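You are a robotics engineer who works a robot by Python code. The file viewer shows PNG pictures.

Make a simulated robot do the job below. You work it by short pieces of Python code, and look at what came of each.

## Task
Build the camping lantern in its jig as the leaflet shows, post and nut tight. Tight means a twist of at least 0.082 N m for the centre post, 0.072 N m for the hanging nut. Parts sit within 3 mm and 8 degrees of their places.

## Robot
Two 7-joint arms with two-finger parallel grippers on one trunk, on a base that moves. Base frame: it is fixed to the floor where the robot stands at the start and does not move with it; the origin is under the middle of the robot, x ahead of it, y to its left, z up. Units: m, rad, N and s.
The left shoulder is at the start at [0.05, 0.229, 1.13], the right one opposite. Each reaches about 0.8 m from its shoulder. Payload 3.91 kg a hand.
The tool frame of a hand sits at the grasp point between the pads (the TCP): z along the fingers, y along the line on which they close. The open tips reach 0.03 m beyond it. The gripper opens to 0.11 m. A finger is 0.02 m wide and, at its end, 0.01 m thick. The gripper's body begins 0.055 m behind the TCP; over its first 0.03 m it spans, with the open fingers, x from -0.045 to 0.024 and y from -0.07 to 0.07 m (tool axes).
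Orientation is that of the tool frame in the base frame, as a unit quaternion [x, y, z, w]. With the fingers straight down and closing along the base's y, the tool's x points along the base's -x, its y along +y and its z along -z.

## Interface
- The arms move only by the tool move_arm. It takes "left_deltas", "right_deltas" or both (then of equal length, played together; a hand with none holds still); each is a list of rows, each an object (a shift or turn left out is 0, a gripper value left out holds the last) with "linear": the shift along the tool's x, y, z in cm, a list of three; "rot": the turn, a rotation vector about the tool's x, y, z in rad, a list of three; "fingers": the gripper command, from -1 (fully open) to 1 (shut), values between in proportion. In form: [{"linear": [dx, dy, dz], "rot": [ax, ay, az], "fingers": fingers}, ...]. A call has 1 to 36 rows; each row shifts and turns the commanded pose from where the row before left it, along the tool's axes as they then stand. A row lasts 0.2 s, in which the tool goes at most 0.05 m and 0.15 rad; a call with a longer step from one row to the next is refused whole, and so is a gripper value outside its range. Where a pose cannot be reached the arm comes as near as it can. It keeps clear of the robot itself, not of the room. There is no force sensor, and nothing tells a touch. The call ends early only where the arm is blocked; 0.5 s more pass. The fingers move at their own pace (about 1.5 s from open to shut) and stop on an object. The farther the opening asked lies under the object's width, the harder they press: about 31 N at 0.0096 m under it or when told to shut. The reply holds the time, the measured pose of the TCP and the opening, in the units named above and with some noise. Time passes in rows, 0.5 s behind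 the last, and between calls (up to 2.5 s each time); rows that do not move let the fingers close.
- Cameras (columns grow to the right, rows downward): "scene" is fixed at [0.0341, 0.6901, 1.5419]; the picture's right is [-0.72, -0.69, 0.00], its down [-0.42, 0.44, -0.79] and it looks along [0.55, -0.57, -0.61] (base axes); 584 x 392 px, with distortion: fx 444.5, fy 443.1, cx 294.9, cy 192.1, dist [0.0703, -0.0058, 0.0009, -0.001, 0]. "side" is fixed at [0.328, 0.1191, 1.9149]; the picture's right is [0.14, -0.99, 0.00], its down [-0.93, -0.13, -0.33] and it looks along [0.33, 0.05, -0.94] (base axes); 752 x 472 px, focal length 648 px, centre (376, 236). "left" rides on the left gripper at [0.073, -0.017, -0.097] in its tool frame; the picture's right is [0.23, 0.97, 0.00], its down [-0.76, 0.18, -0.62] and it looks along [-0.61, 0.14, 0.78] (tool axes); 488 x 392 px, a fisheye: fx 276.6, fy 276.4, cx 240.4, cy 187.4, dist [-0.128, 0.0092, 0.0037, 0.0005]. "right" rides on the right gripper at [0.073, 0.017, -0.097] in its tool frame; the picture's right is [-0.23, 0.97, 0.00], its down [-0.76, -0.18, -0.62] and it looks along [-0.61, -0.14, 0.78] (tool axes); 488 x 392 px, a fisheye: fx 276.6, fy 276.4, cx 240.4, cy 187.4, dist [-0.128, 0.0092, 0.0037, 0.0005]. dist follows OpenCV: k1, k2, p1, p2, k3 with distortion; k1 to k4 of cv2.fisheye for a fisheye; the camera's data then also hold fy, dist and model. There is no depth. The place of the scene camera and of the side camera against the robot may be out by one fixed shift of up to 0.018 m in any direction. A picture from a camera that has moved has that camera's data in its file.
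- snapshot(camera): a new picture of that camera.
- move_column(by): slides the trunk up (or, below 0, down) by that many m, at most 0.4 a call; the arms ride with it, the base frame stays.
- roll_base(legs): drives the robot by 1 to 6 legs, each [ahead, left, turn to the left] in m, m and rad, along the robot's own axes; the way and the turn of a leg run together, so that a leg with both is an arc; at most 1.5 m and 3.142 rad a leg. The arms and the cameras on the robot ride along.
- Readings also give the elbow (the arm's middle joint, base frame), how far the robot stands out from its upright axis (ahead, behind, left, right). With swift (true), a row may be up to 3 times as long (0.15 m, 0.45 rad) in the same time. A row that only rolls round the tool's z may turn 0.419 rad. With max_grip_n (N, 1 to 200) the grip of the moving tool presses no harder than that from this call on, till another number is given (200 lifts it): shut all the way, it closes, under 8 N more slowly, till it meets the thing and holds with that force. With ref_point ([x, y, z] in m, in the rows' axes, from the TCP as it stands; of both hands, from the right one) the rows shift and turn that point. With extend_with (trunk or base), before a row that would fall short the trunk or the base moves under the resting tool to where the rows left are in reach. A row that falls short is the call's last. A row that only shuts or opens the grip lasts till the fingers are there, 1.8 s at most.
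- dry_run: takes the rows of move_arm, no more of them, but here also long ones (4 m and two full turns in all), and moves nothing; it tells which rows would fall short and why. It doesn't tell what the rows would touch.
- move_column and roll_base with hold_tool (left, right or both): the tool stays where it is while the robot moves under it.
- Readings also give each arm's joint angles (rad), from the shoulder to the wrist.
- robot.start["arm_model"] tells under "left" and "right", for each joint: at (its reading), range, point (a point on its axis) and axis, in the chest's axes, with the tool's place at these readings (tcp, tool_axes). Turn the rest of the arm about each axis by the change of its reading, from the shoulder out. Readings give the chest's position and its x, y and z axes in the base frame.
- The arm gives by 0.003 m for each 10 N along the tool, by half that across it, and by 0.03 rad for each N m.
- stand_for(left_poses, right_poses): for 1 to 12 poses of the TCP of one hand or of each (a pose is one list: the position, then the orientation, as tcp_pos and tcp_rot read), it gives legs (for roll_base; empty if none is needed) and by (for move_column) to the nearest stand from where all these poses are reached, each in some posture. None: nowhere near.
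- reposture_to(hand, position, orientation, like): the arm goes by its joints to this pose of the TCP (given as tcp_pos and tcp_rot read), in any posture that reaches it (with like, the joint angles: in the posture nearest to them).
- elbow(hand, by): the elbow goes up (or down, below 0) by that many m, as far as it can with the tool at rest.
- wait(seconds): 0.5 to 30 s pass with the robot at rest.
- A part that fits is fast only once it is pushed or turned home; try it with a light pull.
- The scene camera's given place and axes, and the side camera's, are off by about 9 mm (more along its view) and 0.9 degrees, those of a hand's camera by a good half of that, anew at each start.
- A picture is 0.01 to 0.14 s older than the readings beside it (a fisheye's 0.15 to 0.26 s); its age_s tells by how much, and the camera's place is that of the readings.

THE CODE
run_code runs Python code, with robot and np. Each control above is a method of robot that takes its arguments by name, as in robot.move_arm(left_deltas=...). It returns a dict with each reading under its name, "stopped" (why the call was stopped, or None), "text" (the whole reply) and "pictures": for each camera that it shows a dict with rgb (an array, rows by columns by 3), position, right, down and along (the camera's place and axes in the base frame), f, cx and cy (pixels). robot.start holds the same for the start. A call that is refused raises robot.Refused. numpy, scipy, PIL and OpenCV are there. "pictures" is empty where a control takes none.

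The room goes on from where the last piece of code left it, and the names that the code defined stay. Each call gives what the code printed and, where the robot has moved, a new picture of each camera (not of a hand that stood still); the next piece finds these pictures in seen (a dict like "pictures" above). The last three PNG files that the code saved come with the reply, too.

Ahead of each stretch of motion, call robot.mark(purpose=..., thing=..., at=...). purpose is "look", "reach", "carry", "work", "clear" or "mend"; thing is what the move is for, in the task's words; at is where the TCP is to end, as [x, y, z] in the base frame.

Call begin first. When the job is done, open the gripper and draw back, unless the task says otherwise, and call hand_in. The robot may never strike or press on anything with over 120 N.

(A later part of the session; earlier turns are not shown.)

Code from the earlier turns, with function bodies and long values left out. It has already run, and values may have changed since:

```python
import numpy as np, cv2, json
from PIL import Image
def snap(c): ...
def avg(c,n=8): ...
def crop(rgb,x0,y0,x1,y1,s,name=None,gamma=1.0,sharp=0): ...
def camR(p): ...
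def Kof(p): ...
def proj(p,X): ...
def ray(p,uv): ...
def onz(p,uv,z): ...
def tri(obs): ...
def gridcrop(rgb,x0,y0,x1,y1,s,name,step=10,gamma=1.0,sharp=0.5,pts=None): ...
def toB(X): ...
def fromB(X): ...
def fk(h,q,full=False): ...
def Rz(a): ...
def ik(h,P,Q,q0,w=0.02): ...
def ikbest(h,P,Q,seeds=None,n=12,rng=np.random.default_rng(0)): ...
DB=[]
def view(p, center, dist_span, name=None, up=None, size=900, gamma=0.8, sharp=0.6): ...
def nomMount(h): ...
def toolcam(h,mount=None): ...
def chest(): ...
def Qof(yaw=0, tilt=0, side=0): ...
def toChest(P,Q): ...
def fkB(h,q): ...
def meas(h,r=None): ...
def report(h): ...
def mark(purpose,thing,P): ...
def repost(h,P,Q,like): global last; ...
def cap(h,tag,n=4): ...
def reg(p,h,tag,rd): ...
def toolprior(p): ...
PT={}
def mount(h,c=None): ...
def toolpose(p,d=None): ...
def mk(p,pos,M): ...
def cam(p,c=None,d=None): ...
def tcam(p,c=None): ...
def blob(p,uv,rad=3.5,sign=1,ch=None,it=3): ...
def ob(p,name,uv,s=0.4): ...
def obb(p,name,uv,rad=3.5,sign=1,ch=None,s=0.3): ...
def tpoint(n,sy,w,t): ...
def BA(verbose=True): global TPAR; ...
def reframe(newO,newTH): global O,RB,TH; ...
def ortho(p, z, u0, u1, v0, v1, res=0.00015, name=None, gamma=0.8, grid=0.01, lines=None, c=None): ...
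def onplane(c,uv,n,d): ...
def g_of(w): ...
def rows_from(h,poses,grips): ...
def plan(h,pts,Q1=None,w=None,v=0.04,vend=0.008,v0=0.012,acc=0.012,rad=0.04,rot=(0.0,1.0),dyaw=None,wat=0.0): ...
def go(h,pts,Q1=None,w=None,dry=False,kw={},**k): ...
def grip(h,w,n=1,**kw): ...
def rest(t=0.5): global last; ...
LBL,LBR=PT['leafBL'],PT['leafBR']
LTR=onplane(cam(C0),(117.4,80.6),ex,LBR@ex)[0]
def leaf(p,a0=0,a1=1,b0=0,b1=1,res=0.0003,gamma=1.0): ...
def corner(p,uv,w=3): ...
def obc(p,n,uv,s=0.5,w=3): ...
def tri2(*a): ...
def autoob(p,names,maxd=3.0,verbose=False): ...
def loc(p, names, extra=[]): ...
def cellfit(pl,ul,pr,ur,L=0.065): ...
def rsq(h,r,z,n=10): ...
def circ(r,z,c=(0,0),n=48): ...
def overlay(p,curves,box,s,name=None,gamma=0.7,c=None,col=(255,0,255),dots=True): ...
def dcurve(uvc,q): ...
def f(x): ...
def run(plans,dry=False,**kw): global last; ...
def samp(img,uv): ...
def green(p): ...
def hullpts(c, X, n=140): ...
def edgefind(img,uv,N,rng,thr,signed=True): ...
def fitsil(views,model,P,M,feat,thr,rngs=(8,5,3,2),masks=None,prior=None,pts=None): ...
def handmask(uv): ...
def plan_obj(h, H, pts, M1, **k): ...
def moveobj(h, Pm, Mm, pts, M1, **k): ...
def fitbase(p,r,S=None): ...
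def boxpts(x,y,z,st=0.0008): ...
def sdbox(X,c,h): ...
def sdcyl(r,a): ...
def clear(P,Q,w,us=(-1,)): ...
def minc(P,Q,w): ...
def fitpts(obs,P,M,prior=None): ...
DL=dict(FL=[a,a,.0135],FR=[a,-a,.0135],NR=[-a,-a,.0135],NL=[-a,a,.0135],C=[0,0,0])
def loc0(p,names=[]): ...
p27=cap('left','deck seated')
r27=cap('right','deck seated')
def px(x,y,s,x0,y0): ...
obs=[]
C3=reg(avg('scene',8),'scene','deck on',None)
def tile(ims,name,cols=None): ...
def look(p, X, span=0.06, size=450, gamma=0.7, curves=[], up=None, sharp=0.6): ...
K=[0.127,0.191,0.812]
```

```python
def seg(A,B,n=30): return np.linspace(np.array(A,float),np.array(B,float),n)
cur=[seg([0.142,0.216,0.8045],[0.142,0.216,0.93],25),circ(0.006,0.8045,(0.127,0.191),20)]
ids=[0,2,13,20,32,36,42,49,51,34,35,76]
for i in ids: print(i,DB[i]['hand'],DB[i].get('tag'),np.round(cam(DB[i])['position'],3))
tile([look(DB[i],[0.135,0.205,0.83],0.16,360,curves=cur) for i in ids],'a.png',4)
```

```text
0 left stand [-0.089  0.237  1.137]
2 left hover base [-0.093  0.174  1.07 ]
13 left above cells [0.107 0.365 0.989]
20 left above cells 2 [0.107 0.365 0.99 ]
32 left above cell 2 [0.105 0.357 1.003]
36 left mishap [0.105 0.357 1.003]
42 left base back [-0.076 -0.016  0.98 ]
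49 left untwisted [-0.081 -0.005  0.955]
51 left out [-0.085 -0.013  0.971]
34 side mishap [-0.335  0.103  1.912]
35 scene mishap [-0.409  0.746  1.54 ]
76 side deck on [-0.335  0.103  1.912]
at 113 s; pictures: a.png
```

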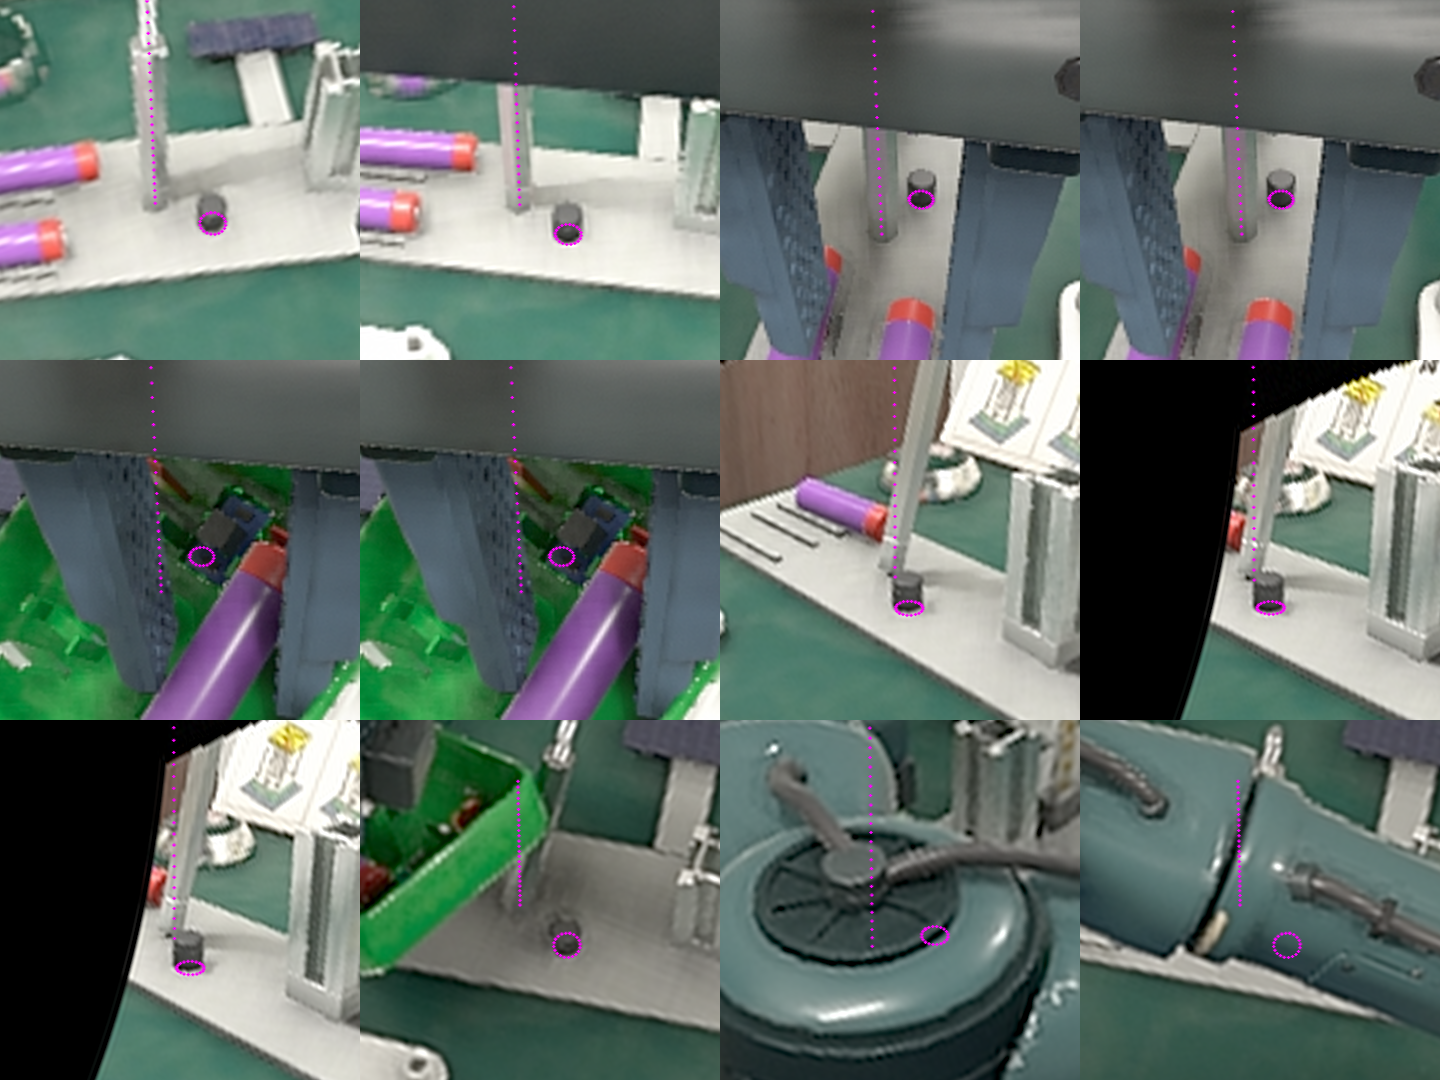

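```python
gray=lambda p: np.asarray(p['rgb'],np.float32).mean(2)
def cyl(r,z0,z1,n=40): return np.r_[circ(r,z0,n=n),circ(r,z1,n=n)]
vs=[DB[i] for i in (13,20,2,42,49,51)]
Pk=np.array([0.127,0.191,0.8045])
for r,hh in[(0.006,0.012),(0.0055,0.012),(0.006,0.011),(0.0055,0.011)]:
    try:
        P_,M_,D=fitsil(vs,cyl(r,0,hh),Pk,np.eye(3),gray,5,rngs=(3,2,1.5),prior=np.r_[0.01,0.01,0.001,[0.001]*3])
    except Exception as e: print(e)
tile([look(p,Pk+[0,0,0.006],0.04,360,curves=[cyl(0.006,0,0.012,16)+P_]) for p in vs],'a.png',3)
L=leaf(DB[0]); print(L.shape)
Image.fromarray(L).save('b.png')
```

```text
n [17, 21, 13, 14, 5, 3] med 0.36 P [127.4 189.7 803.3] rot deg [0. 0. 0.]
n [20, 30, 13, 15, 5, 5] med 0.23 P [127.1 189.9 804.3] rot deg [-0. -0.  0.]
n [17, 23, 13, 18, 7, 5] med 0.17 P [127.6 189.3 803.8] rot deg [ 0. -0.  0.]
n [22, 37, 13, 15, 5, 3] med 0.32 P [127.  189.9 805.5] rot deg [-0. -0.  0.]
(1005, 1409, 3)
at 113 s; pictures: a.png, b.png
```

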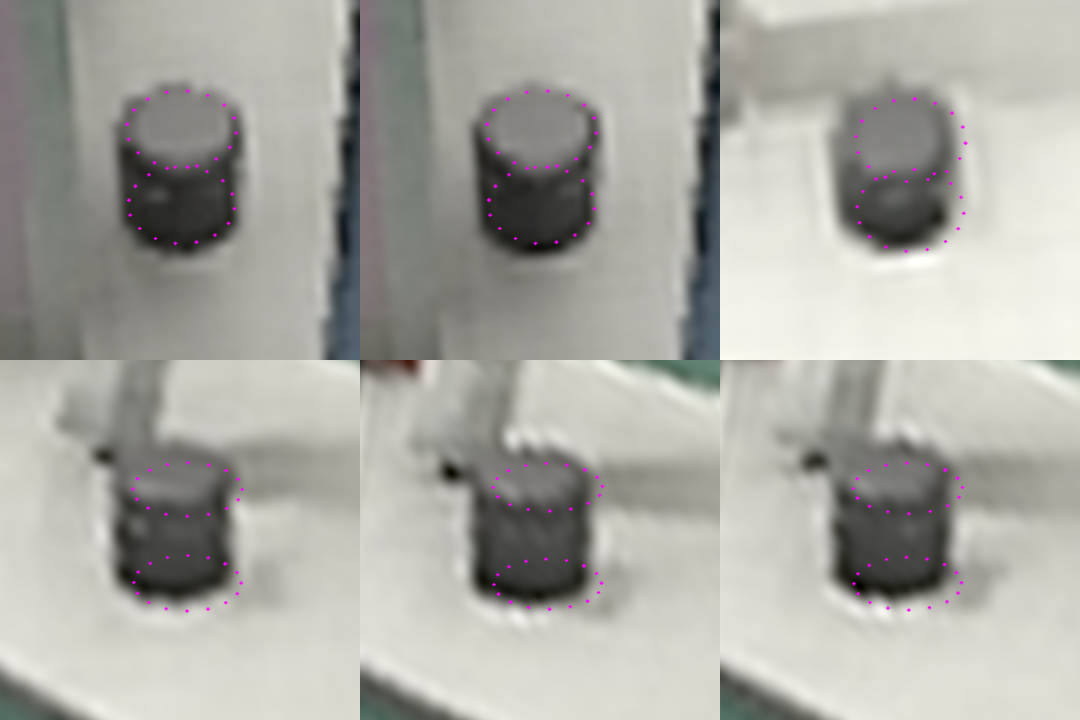

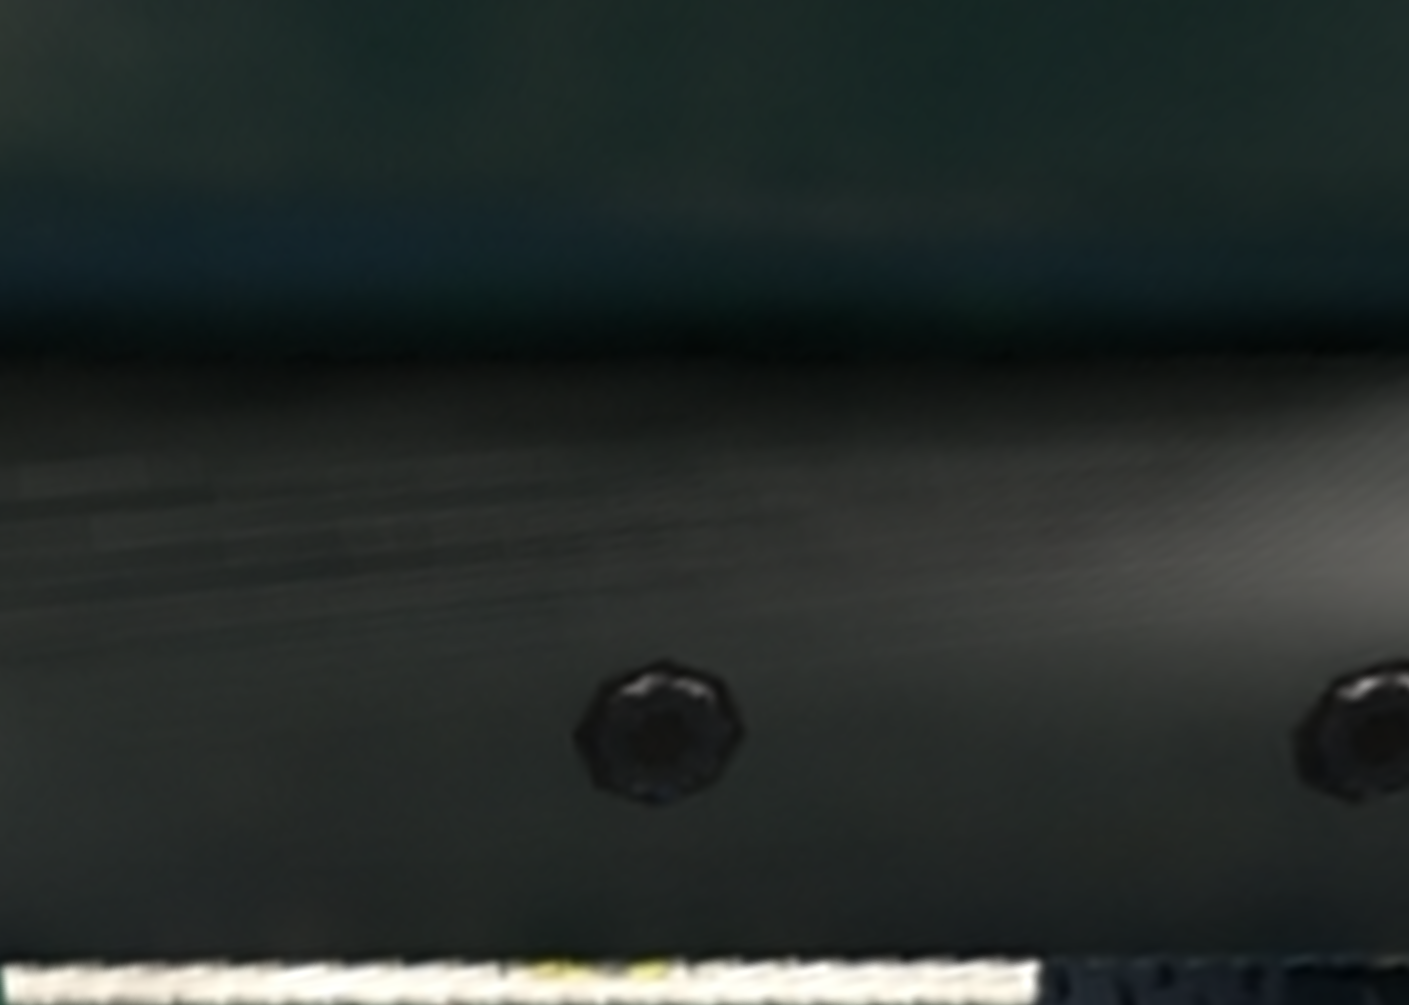

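```python
for i,p in enumerate(DB):
    if p['hand'] in('side','scene') : print(i,p['hand'],p.get('tag'))
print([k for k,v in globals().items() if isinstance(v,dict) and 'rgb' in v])
Image.fromarray(leaf(DB[38])).save('a.png')
Image.fromarray(leaf(DB[39])).save('b.png')
Image.fromarray(leaf(C3)).save('c.png')
```

```text
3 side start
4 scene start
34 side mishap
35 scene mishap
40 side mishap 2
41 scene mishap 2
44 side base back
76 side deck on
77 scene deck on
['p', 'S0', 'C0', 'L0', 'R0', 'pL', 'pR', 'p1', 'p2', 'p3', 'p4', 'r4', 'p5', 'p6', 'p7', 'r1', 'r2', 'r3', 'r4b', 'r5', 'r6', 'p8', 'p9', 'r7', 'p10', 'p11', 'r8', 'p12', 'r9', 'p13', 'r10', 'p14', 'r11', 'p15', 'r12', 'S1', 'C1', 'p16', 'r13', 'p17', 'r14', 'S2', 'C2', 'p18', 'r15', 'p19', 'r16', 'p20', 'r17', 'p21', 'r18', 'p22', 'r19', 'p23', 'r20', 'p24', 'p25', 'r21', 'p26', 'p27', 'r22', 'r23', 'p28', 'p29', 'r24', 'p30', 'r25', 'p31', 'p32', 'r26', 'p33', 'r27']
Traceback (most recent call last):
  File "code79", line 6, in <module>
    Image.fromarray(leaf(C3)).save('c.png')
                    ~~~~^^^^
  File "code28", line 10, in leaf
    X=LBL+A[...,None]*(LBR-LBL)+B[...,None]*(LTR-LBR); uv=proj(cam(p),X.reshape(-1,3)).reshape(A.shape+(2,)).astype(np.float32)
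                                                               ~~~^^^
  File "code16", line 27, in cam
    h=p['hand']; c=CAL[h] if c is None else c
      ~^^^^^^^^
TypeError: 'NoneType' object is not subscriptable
at 113 s; pictures: a.png, b.png
```

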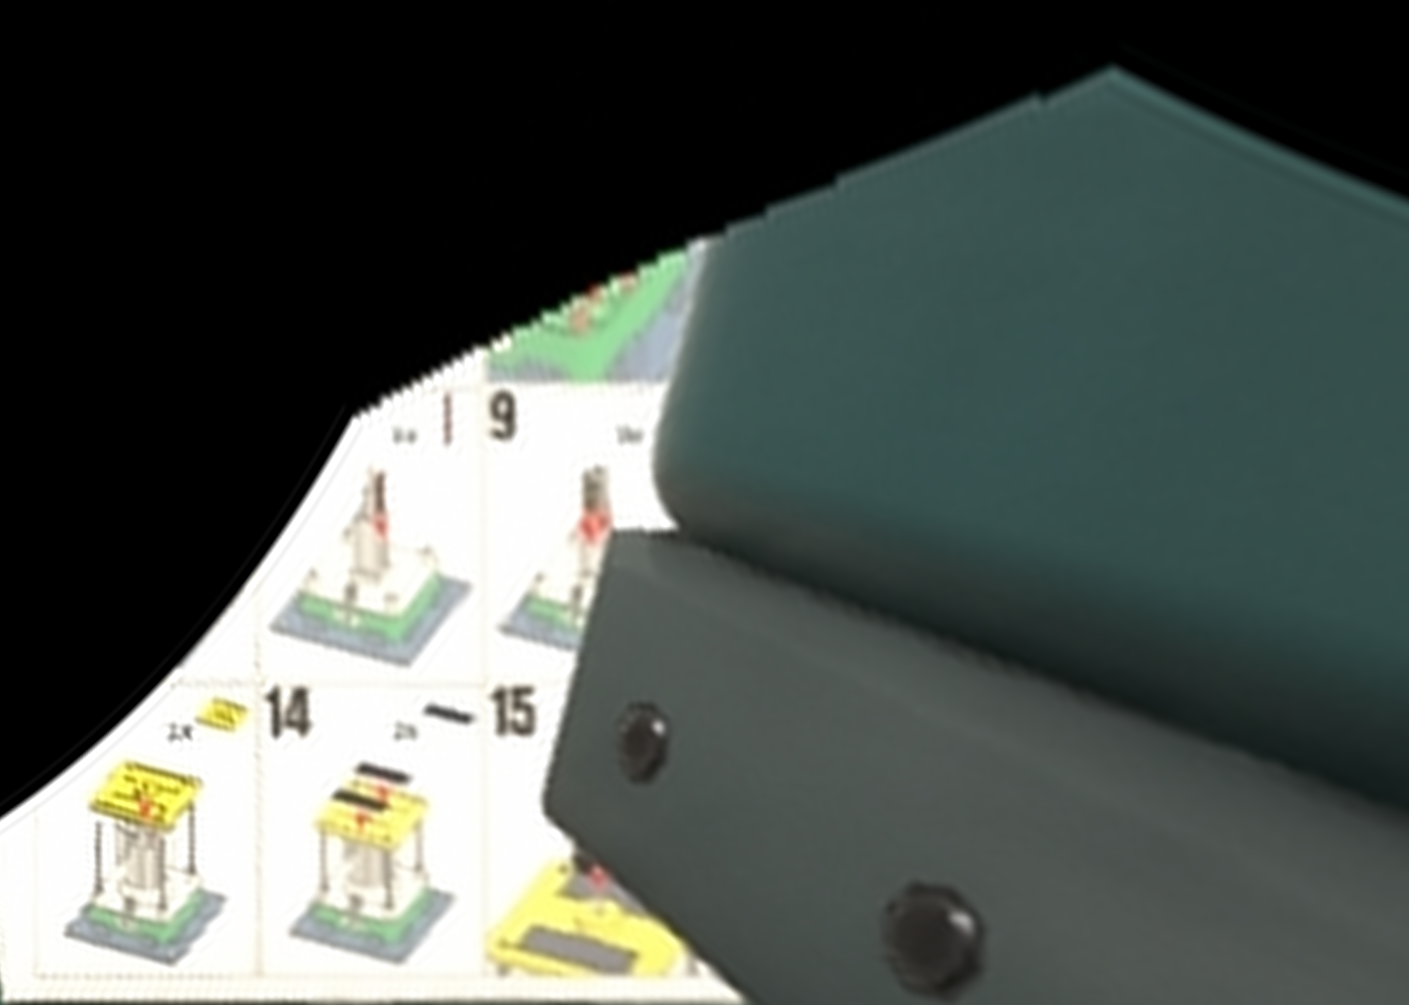

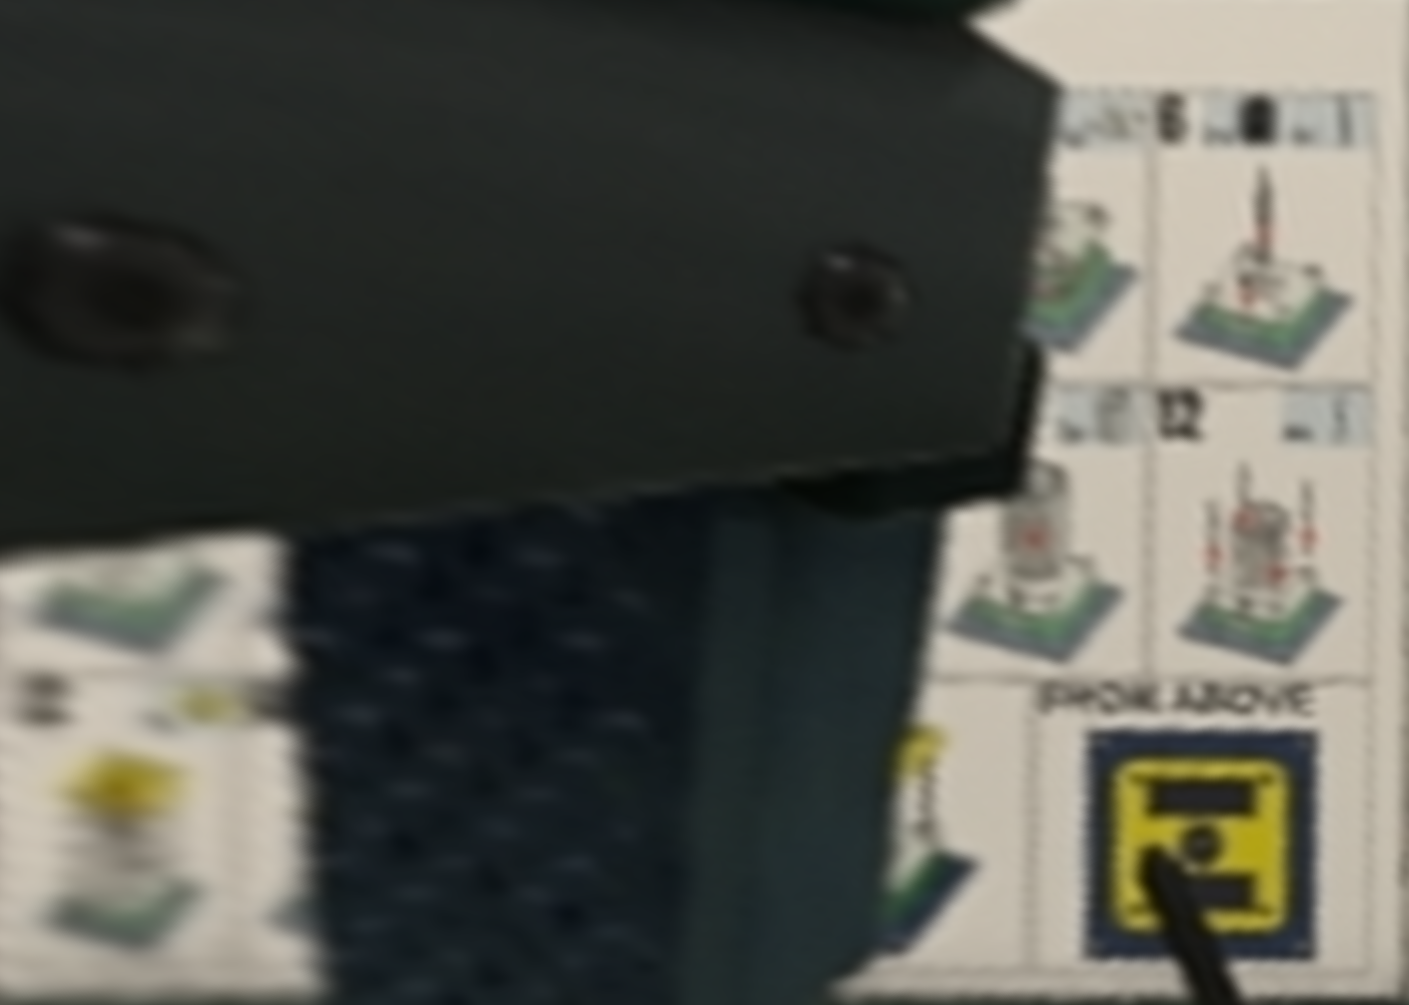

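```python
S3,C3=DB[76],DB[77]
F0=np.array([0.142,0.216,0.8045]); T0=np.array([0.165,0.207,0.925])
cur=[seg(F0,T0,25)]
vs=[DB[i] for i in (42,49,40,41,77,75)]
tile([look(p,(F0+T0)/2,0.16,480,curves=cur) for p in vs],'a.png',3)
tile([look(p,[0.142,0.216,0.868],0.16,700) for p in (DB[0],DB[4])],'b.png')
```

```text
at 113 s; pictures: a.png, b.png
```

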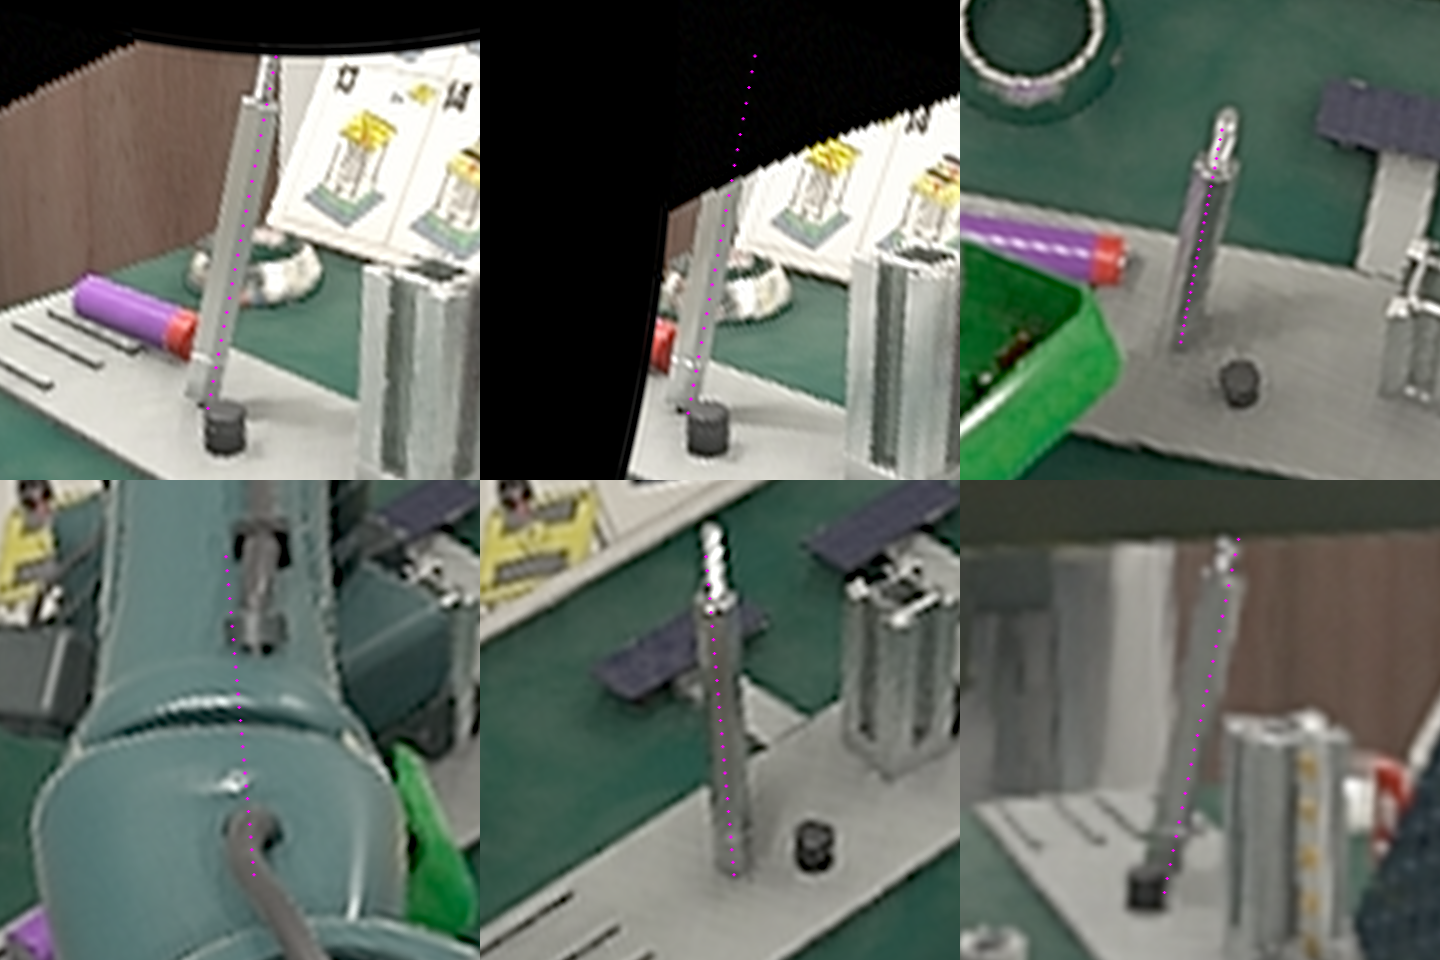

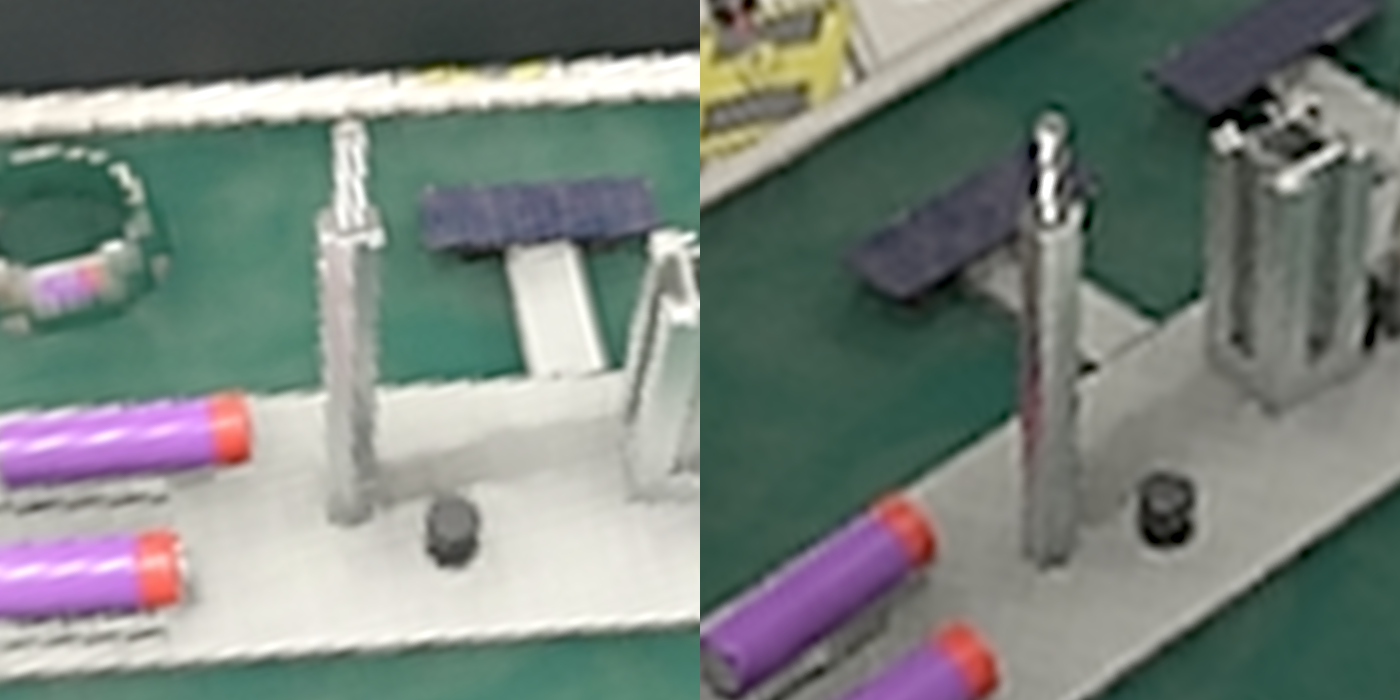

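```python
def lpx(p,X,span,size,xy,up=None):
    c=cam(p); X=np.array(X,float); z=X-c['position']; z/=np.linalg.norm(z)
    up=np.array([0,0,1.]) if up is None else np.array(up,float)
    x=np.cross(z,up); x/=np.linalg.norm(x); y=np.cross(z,x)
    return proj(c,(X+(xy[0]-size/2)/size*span*x+(xy[1]-size/2)/size*span*y)[None])[0]
Xc=(F0+T0)/2; f_=lambda i,xy:(DB[i],lpx(DB[i],Xc,0.16,480,xy))
Hs=tri2(f_(42,(261,103)),f_(40,(256,170)),f_(77,(236,123)),f_(75,(263,92)))
Ts=tri2(f_(40,(267,113)),f_(77,(230,47)))
Fs=tri2(f_(42,(205,402)),f_(40,(222,345)),f_(77,(255,392)),f_(75,(200,405)))
a=(Hs-Fs); print(np.linalg.norm(a),a/np.linalg.norm(a),np.degrees(np.arccos(a[2]/np.linalg.norm(a))),np.linalg.norm(Ts-Hs))
g_=lambda i,xy:(DB[i],lpx(DB[i],[0.142,0.216,0.868],0.16,700,xy))
tri2(g_(0,(350,228)),g_(4,(351,213))); tri2(g_(0,(348,130)),g_(4,(351,124))); tri2(g_(0,(348,508)),g_(4,(349,551)))
```

```text
[158.6 207.6 911.7] [array([ 0.5, -0.2]), array([-0.5, -0.7]), array([ 0.1, -0.8]), array([ 0.6, -1.5])]
[165.1 205.3 936.1] [array([0.1, 0.2]), array([-0.2, -0.1])]
[140.5 215.8 807. ] [array([-0.3, -0.1]), array([-0.6, -0.3]), array([ 0.3, -0.3]), array([ 0. , -0.2])]
0.10654682445521982 [ 0.17   -0.0764  0.9825] 10.743714135557635 0.025422134924482455
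[141.4 216.  908.4] [array([-0.1,  0.4]), array([0.1, 0.2])]
[141.2 216.5 934.7] [array([ 0. , -0.1]), array([-0. , -0.1])]
[142.1 216.5 804.9] [array([ 0. , -0.2]), array([-0.1, -0.1])]
at 113 s; pictures: none, as the robot has not moved
```

```python
def gboxes(h,w):
    s=-1 if h=='left' else 1
    B=[]
    for sy in(1,-1):
        B.append(('tip',np.array([0,sy*(w/2+0.005),0.0165]),np.array([0.010,0.005,0.0135])))
        B.append(('finger',np.array([0,sy*(w/2+0.00725),-0.021]),np.array([0.0105,0.00725,0.024])))
        B.append(('mount',np.array([0,sy*(w/2+0.009),-0.049]),np.array([0.013,0.009,0.006])))
    B.append(('body',np.array([-0.0105,0,-0.070]),np.array([0.0345,0.07,0.015])))
    B.append(('upper',np.array([0,0,-0.14]),np.array([0.05,0.07,0.055])))
    B.append(('cam',np.array([0.073,s*0.017,-0.107]),np.array([0.025,0.028,0.025])))
    return B
def sdb(X,c,hf):
    q=np.abs(X-c)-hf; return np.linalg.norm(np.maximum(q,0),axis=1)+np.minimum(q.max(1),0)
def cylpts(A,B,r,st=0.002):
    A=np.array(A,float);B=np.array(B,float); a=B-A; L=np.linalg.norm(a); a/=L
    x=np.cross(a,[0,1,0] if abs(a[1])<.9 else [1,0,0]); x/=np.linalg.norm(x); y=np.cross(a,x)
    t=np.linspace(0,2*np.pi,max(8,int(2*np.pi*r/st)),endpoint=False); s=np.linspace(0,L,max(2,int(L/st)))
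    return (A+s[:,None,None]*a+r*(np.cos(t)[None,:,None]*x+np.sin(t)[None,:,None]*y)).reshape(-1,3)
def bxpts(c,hf,st=0.003,M=np.eye(3)):
    g=[np.linspace(-k,k,max(2,int(2*k/st)+1)) for k in hf]; G=np.stack(np.meshgrid(*g,indexing='ij'),-1).reshape(-1,3)
    G=G[(np.abs(np.abs(G)-hf)<1e-9).any(1)]; return G@M.T+np.array(c)
OB={}
OB['post']=np.r_[cylpts(Fs,Hs,0.0065),cylpts(Hs,Ts,0.003)]
OB['sink']=bxpts([0.150,0.128,0.840],np.array([0.016,0.016,0.036]))
for k,v in zip('1234',(0.0907,0.0491,0.0076,-0.0342)): OB['led'+k]=bxpts([0.140,v,0.845],np.array([0.002,0.007,0.041]))
for k in '1234': OB['rod'+k]=cylpts(PT['rod'+k]*[1,1,0]+[0,0,0.805],PT['rod'+k],0.0025)
OB['globe']=cylpts([0.253,-0.219,0.801],[0.253,-0.219,0.905],0.036,0.004)
OB['ring']=cylpts([0.25,0.295,0.801],[0.25,0.295,0.823],0.033,0.004)
OB['nut']=cylpts([0.14,-0.105,0.805],[0.14,-0.105,0.835],0.015,0.004)
OB['leaf']=(LBL+np.linspace(0,1,60)[:,None,None]*(LBR-LBL)+np.linspace(0,1,45)[None,:,None]*(LTR-LBR)).reshape(-1,3)
def clr(h,P,Q,w,skip=(),extra={}):
    out={}
    for n,X in {**OB,**extra}.items():
        if n in skip: continue
        L=(X-P)@Q; d=[(sdb(L,c,hf).min(),nm) for nm,c,hf in gboxes(h,w)]; out[n]=min(d)
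    return sorted([(round(v[0]*1e3,1),n,v[1]) for n,v in out.items()])
KN=np.array([0.1272,0.1905,0.8045])
def knobpose(yaw,tilt,off,lo=0.0012):
    Q=Qof(yaw,tilt); fw=np.array([np.cos(np.radians(yaw)),np.sin(np.radians(yaw)),0])
    tip=KN-off*fw+[0,0,lo+0.010*np.sin(np.radians(tilt))]; return tip-0.03*Q[:,2],Q
for yaw in(15,22,30,38):
    for tilt in(16,20,24):
        P,Q=knobpose(yaw,tilt,0.001); print(yaw,tilt,clr('left',P,Q,0.024)[:3])
```

```text
15 16 [(np.float64(4.8), 'post', 'tip'), (np.float64(17.1), 'sink', 'body'), (np.float64(23.5), 'led1', 'body')]
15 20 [(np.float64(5.2), 'post', 'tip'), (np.float64(18.4), 'sink', 'body'), (np.float64(24.0), 'led1', 'body')]
15 24 [(np.float64(5.7), 'post', 'tip'), (np.float64(20.0), 'sink', 'body'), (np.float64(24.7), 'led1', 'body')]
22 16 [(np.float64(7.1), 'post', 'tip'), (np.float64(14.5), 'sink', 'body'), (np.float64(20.5), 'led1', 'body')]
22 20 [(np.float64(7.5), 'post', 'tip'), (np.float64(15.2), 'sink', 'body'), (np.float64(20.6), 'led1', 'body')]
22 24 [(np.float64(8.0), 'post', 'tip'), (np.float64(16.2), 'sink', 'body'), (np.float64(20.9), 'led1', 'body')]
30 16 [(np.float64(9.4), 'post', 'body'), (np.float64(11.2), 'sink', 'body'), (np.float64(15.8), 'led1', 'body')]
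30 20 [(np.float64(9.8), 'post', 'tip'), (np.float64(11.2), 'sink', 'body'), (np.float64(15.8), 'led1', 'body')]
30 24 [(np.float64(10.2), 'post', 'tip'), (np.float64(11.4), 'sink', 'body'), (np.float64(15.8), 'led1', 'body')]
38 16 [(np.float64(8.5), 'sink', 'body'), (np.float64(9.1), 'post', 'body'), (np.float64(9.8), 'led1', 'body')]
38 20 [(np.float64(7.8), 'sink', 'body'), (np.float64(9.8), 'led1', 'body'), (np.float64(11.6), 'post', 'tip')]
38 24 [(np.float64(7.4), 'sink', 'body'), (np.float64(9.8), 'led1', 'body'), (np.float64(12.0), 'post', 'tip')]
at 113 s; pictures: none, as the robot has not moved
```

```python
def w_of(g): return (1-g)/2*0.11
def pathclr(h,pl,w0,skip=(),extra={},held=None):
    best={}
    for (P,Q),g in zip(*pl):
        for d,n,nm in clr(h,P,Q,w0,skip,extra):
            if n not in best or d<best[n][0]: best[n]=(float(d),n,nm,np.round(P,3).tolist())
    return sorted(best.values())[:4]
mark('clear','white deck',[0.0021,0.0027,0.897])
grip('left',0.044,1)
go('left',[[0.0021,0.0027,0.897]],v=0.012,v0=0.006,vend=0.008)
rest(0.4)
pa=cap('left','deck released'); ra=cap('right','deck released')
crop(pa['rgb'],100,0,400,240,3,'a.png',0.8,0.5); crop(ra['rgb'],150,30,350,200,5,'b.png',0.7,0.5)
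```

```text
left t 113.8 cmd [0.0021 0.0027 0.871 ] meas-cmd mm [-1.1 -2.   2.6] rot mrad [-3. -4.  2.] w 0.0434 q [1.642, 0.29, -1.904, 1.963, 1.51, -1.251, 1.656] stopped None
left t 114.8 cmd [0.0021 0.0027 0.897 ] meas-cmd mm [-1.1  0.9 -1.6] rot mrad [-3. -4.  2.] w 0.0439 q [1.679, 0.309, -1.866, 1.986, 1.557, -1.288, 1.649] stopped None
Traceback (most recent call last):
  File "code83", line 11, in <module>
    rest(0.4)
    ~~~~^^^^^
  File "code24", line 4, in rest
    last=robot.wait(seconds=t)
Refused: 0.4 is not a number from 0.5 to 30
at 115 s; pictures: scene, left, side
```

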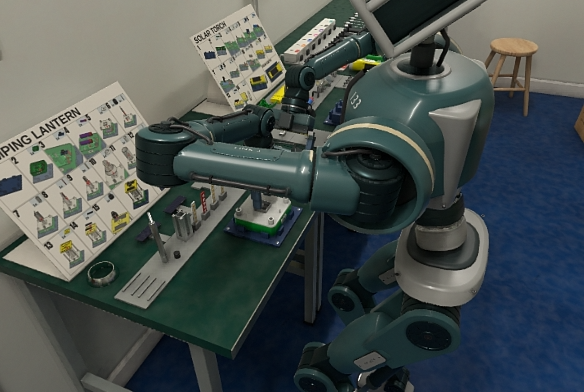

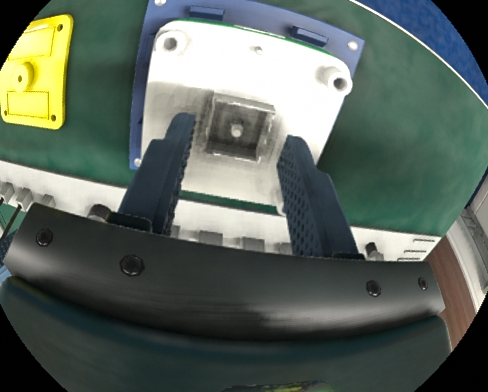

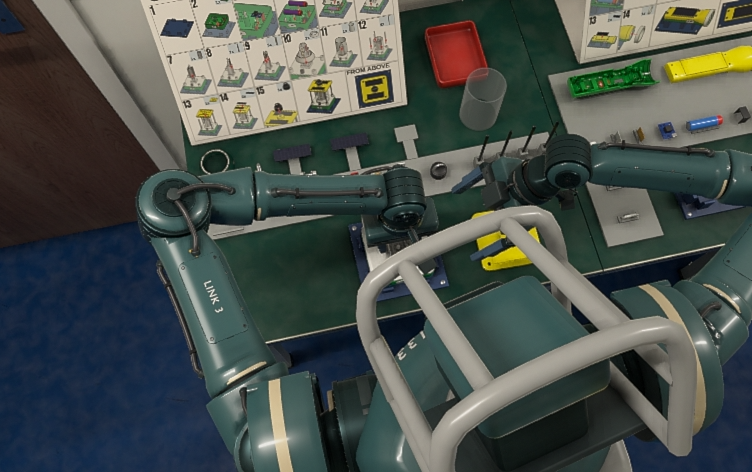

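```python
pa=cap('left','deck released'); ra=cap('right','deck released')
loc(pa,['jigNL','jigNR','jigFR','topFL','topNL','topC']); loc(ra,['jigNR','jigFR'])
crop(pa['rgb'],140,10,370,190,5,'a.png',1.6,0.5); crop(ra['rgb'],170,70,330,190,6,'b.png',1.0,0.5)
Pk_,Qk=knobpose(25,18,0.001); Hk=Pk_-0.028*Qk[:,2]
pl=plan('left',[[0.002,0.02,0.915],Hk-0.03*Qk[:,2]+[-0.01,-0.005,0],Hk],Qk,w=0.024,v=0.04)
print(len(pl[0]),pathclr('left',pl,0.04)); print(Pk_,Hk)
run({'left':pl},dry=True)
```

```text
jigNL [0.6 0.6]; jigFR [-0.9  0.7]; topFL [-0.6  1.3]; topNL [-0.6  0.6]; topC [-0.5  1.1]; 
tool [  0.9   3.2 895.3] fit-cmd [-1.2  0.5 -1.7] rot [-1.  -3.   1.6] rms 0.28
jigNR [-1.2 -0.5]; jigFR [-0.1 -0.3]; 
tool [  -0.9 -127.3  930.4] fit-cmd [-0.9  0.7  0.4] rot [-2.2 -1.7  4.2] rms 0.35
8 [(10.3, 'sink', 'finger', [0.103, 0.178, 0.874]), (21.0, 'post', 'tip', [0.11, 0.183, 0.864]), (36.0, 'led1', 'body', [0.11, 0.183, 0.864]), (61.8, 'led2', 'body', [0.11, 0.183, 0.864])]
[0.1179 0.1862 0.8373] [0.11   0.1825 0.864 ]
8 rows every row is in reach
at 115 s; pictures: scene, side, a.png, b.png
```

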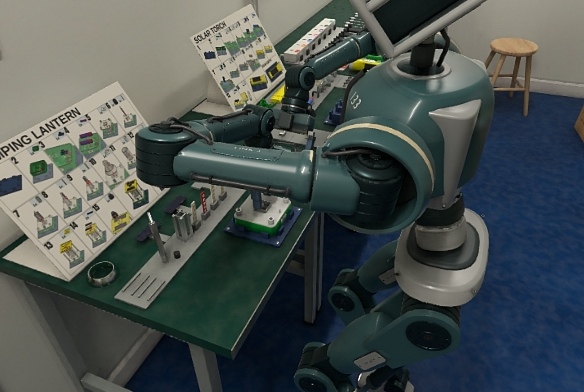

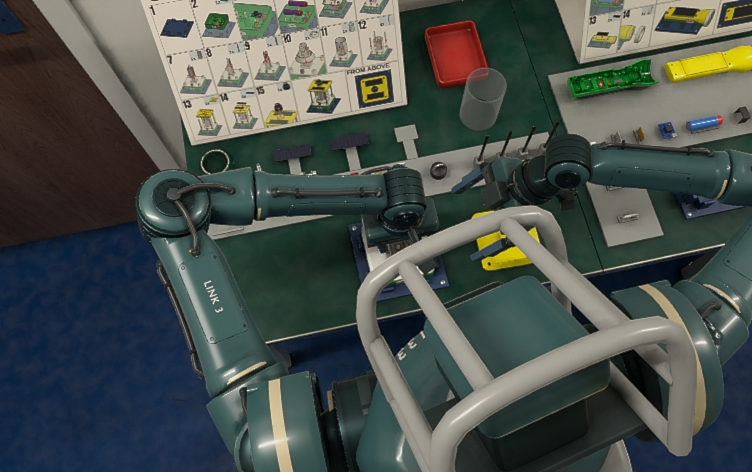

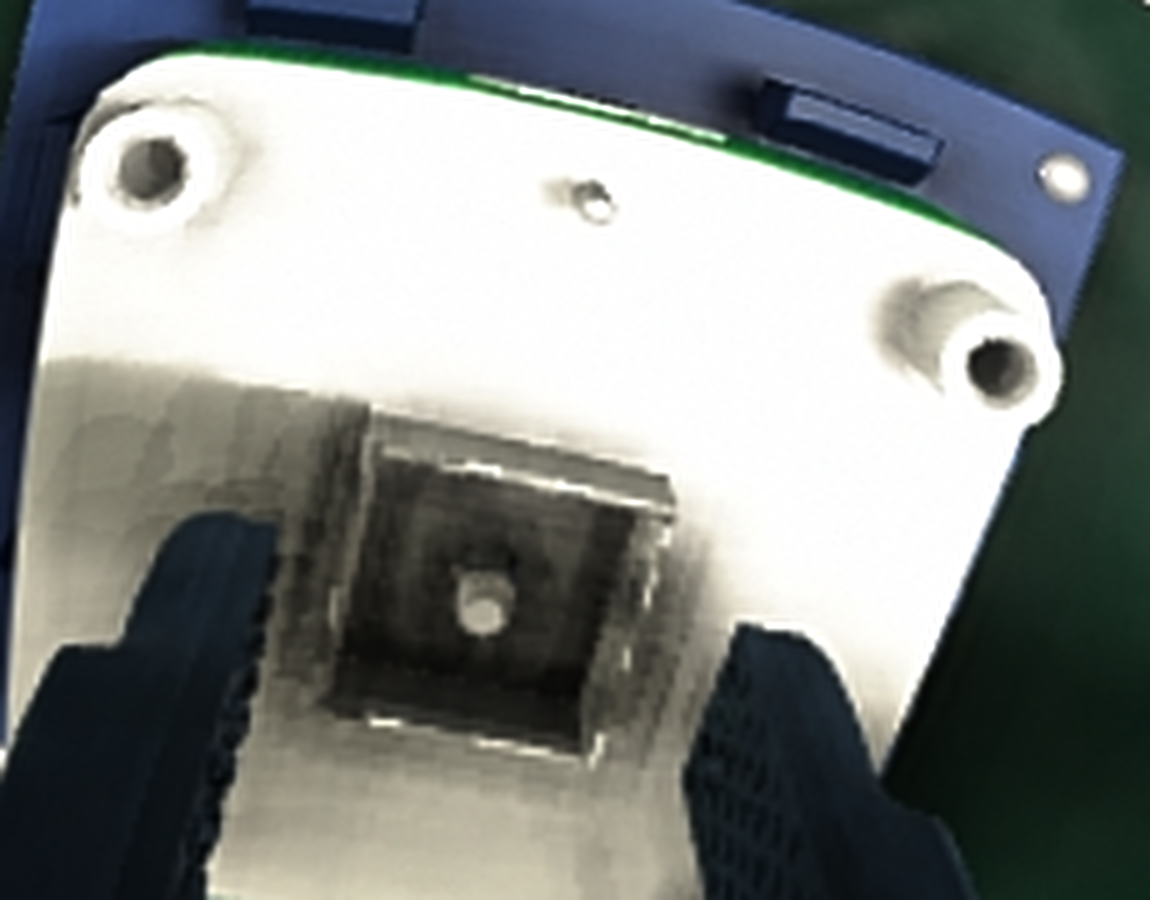

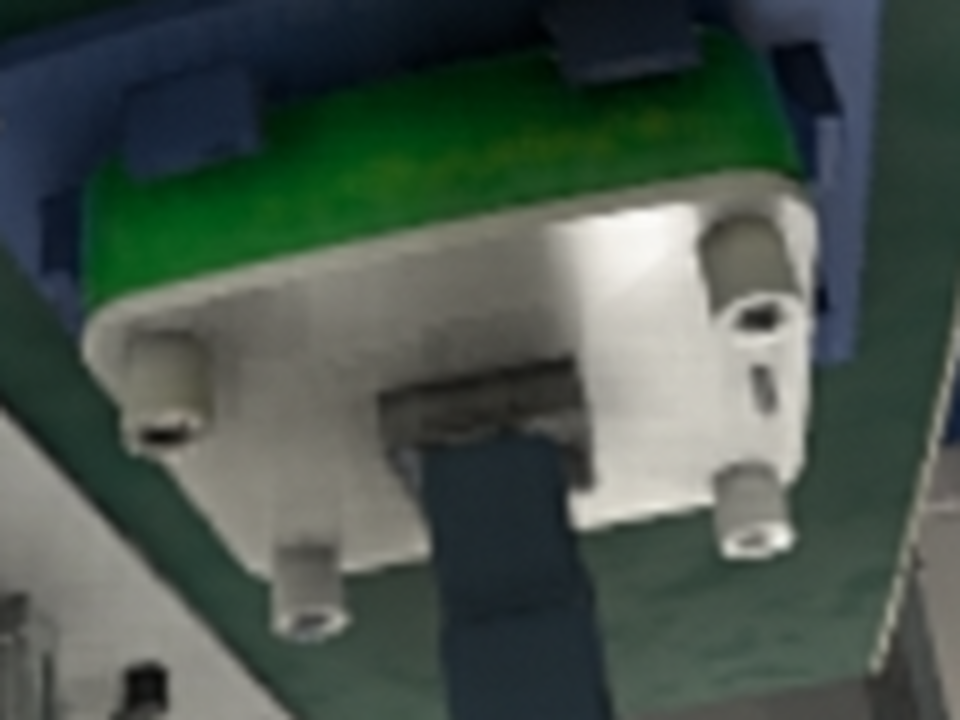

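```python
A=lambda x,y:(pa,px(x,y,5,140,10)); B=lambda x,y:(ra,px(x,y,6,170,70))
PT['sNR']=tri2(A(151,171),B(758,317)); PT['sNL']=tri2(A(1001,369),B(753,541)); PT['pin']=tri2(A(596,205),B(768,416))
print(onz(cam(pa),A(483,613)[1],0.8564), onz(cam(ra),B(165,435)[1],0.858), onz(cam(ra),B(308,623)[1],0.858))
mark('reach','black knob',Pk_)
pl=plan('left',[[0.002,0.02,0.912],[0.075,0.17,0.902],Hk],Qk,w=0.024,v=0.04)
print(len(pl[0]),pathclr('left',pl,0.03))
run({'left':pl}); rest(0.5)
pb=cap('left','above knob'); rb=cap('right','watch knob')
crop(pb['rgb'],0,0,488,392,2,'a.png',0.8,0.5)
```

```text
[-41.2 -40.  857.9] [array([-0. ,  0.1]), array([ 0., -0.])]
[-41.   45.9 858.3] [array([-0.1,  1.2]), array([ 0.5, -0.3])]
[-44.3   2.5 853.5] [array([-0. ,  0.8]), array([ 0.4, -0.2])]
[[0.0013 0.0022 0.8564]] [[ 0.0461 -0.0394  0.858 ]] [[0.0462 0.0474 0.858 ]]
8 [(15.5, 'sink', 'finger', [0.11, 0.183, 0.864]), (20.1, 'post', 'tip', [0.11, 0.183, 0.864]), (36.0, 'led1', 'body', [0.11, 0.183, 0.864]), (61.8, 'led2', 'body', [0.11, 0.183, 0.864])]
left t 116.9 cmd [0.11   0.1825 0.864 ] meas-cmd mm [-1.6  0.8  2. ] rot mrad [ 3. -1. -2.] w 0.024 q [1.696, 0.738, -2.039, 1.984, 1.168, -1.234, 1.78] stopped None
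at 117 s; pictures: scene, left, side, a.png
```

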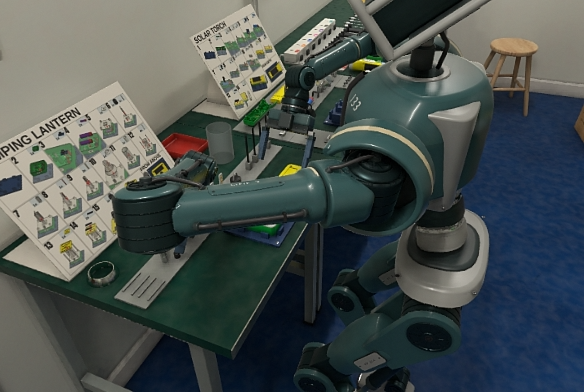

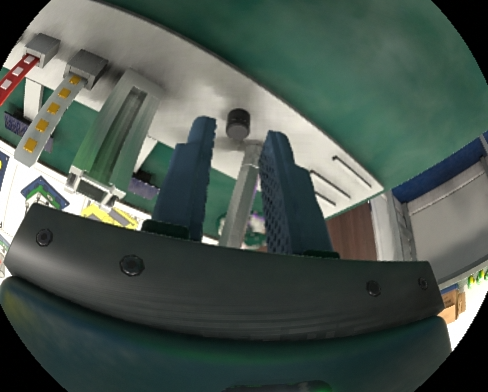

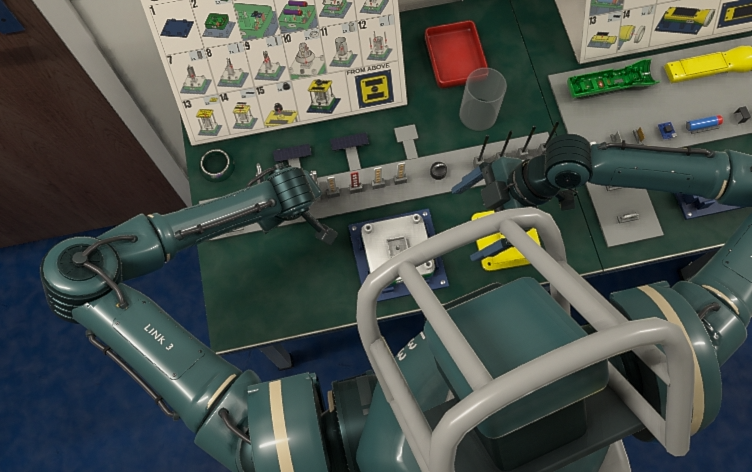

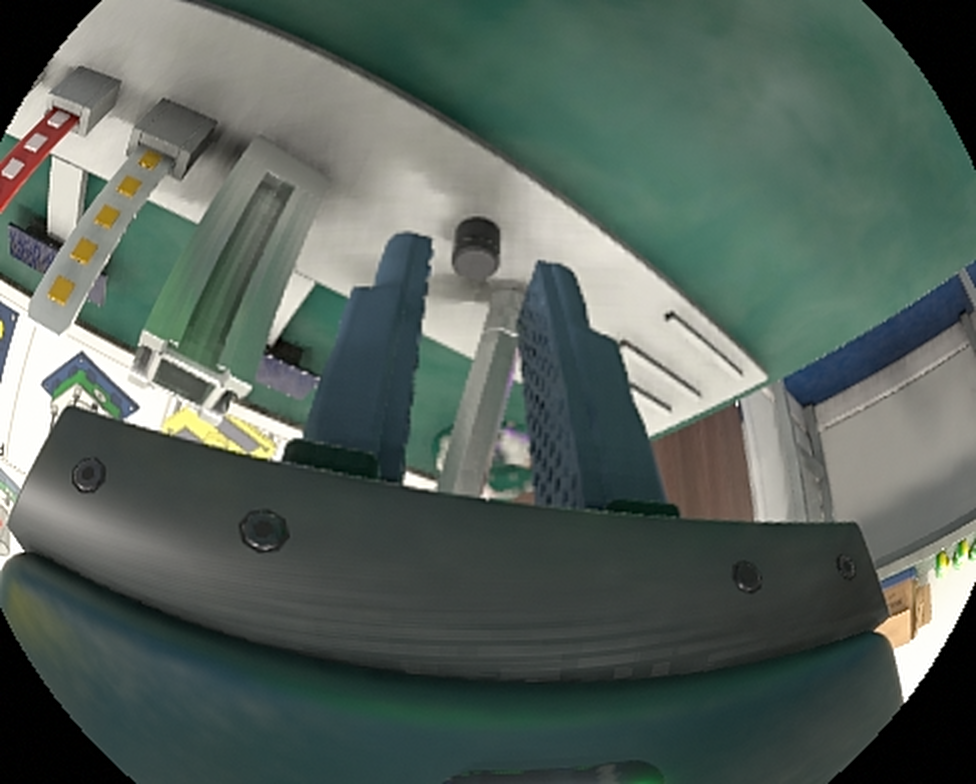

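```python
loc(pb,['matFL','matNL','led1'])
def fitcyl(p,r,hh,P0,feat=gray,thr=5,zs=0.0002):
    return fitsil([p],cyl(r,0,hh),P0,np.eye(3),feat,thr,rngs=(5,3,2),prior=np.r_[0.02,0.02,zs,[0.0005]*3])[0]
for r,hh in[(0.006,0.012),(0.0065,0.012),(0.0065,0.013),(0.0065,0.014),(0.007,0.013)]:
    P_=fitcyl(pb,r,hh,KN)
P_=fitcyl(pb,0.0065,0.013,KN)
tile([look(pb,KN+[0,0,0.006],0.04,700,curves=[cyl(0.0065,0,0.013,24)+P_]),look(pb,(Fs+Hs)/2-[0,0,0.02],0.1,700,curves=[seg(Fs,Hs)])],'a.png')
tile([look(pb,[0.15,0.128,0.845],0.11,700),look(pb,[0.139,0.07,0.845],0.11,700)],'b.png')
```

```text
matFL [ 0. -0.]; matNL [0.2 0.9]; led1 [-1.2 -1.6]; 
tool [109.3 183.3 865. ] fit-cmd [-0.7  0.8  1.1] rot [ 1.6 -0.6 -0.6] rms 0.41
n [28] med 0.3 P [132.7 194.6 804.5] rot deg [-0. -0. -0.]
n [24] med 0.58 P [132.3 193.9 804.5] rot deg [-0. -0. -0.]
n [24] med 0.71 P [131.5 193.4 804.5] rot deg [-0. -0. -0.]
n [24] med 0.46 P [130.4 192.8 804.5] rot deg [-0. -0. -0.]
n [25] med 0.55 P [131.3 192.8 804.5] rot deg [-0. -0.  0.]
n [24] med 0.71 P [131.5 193.4 804.5] rot deg [-0. -0. -0.]
at 117 s; pictures: a.png, b.png
```

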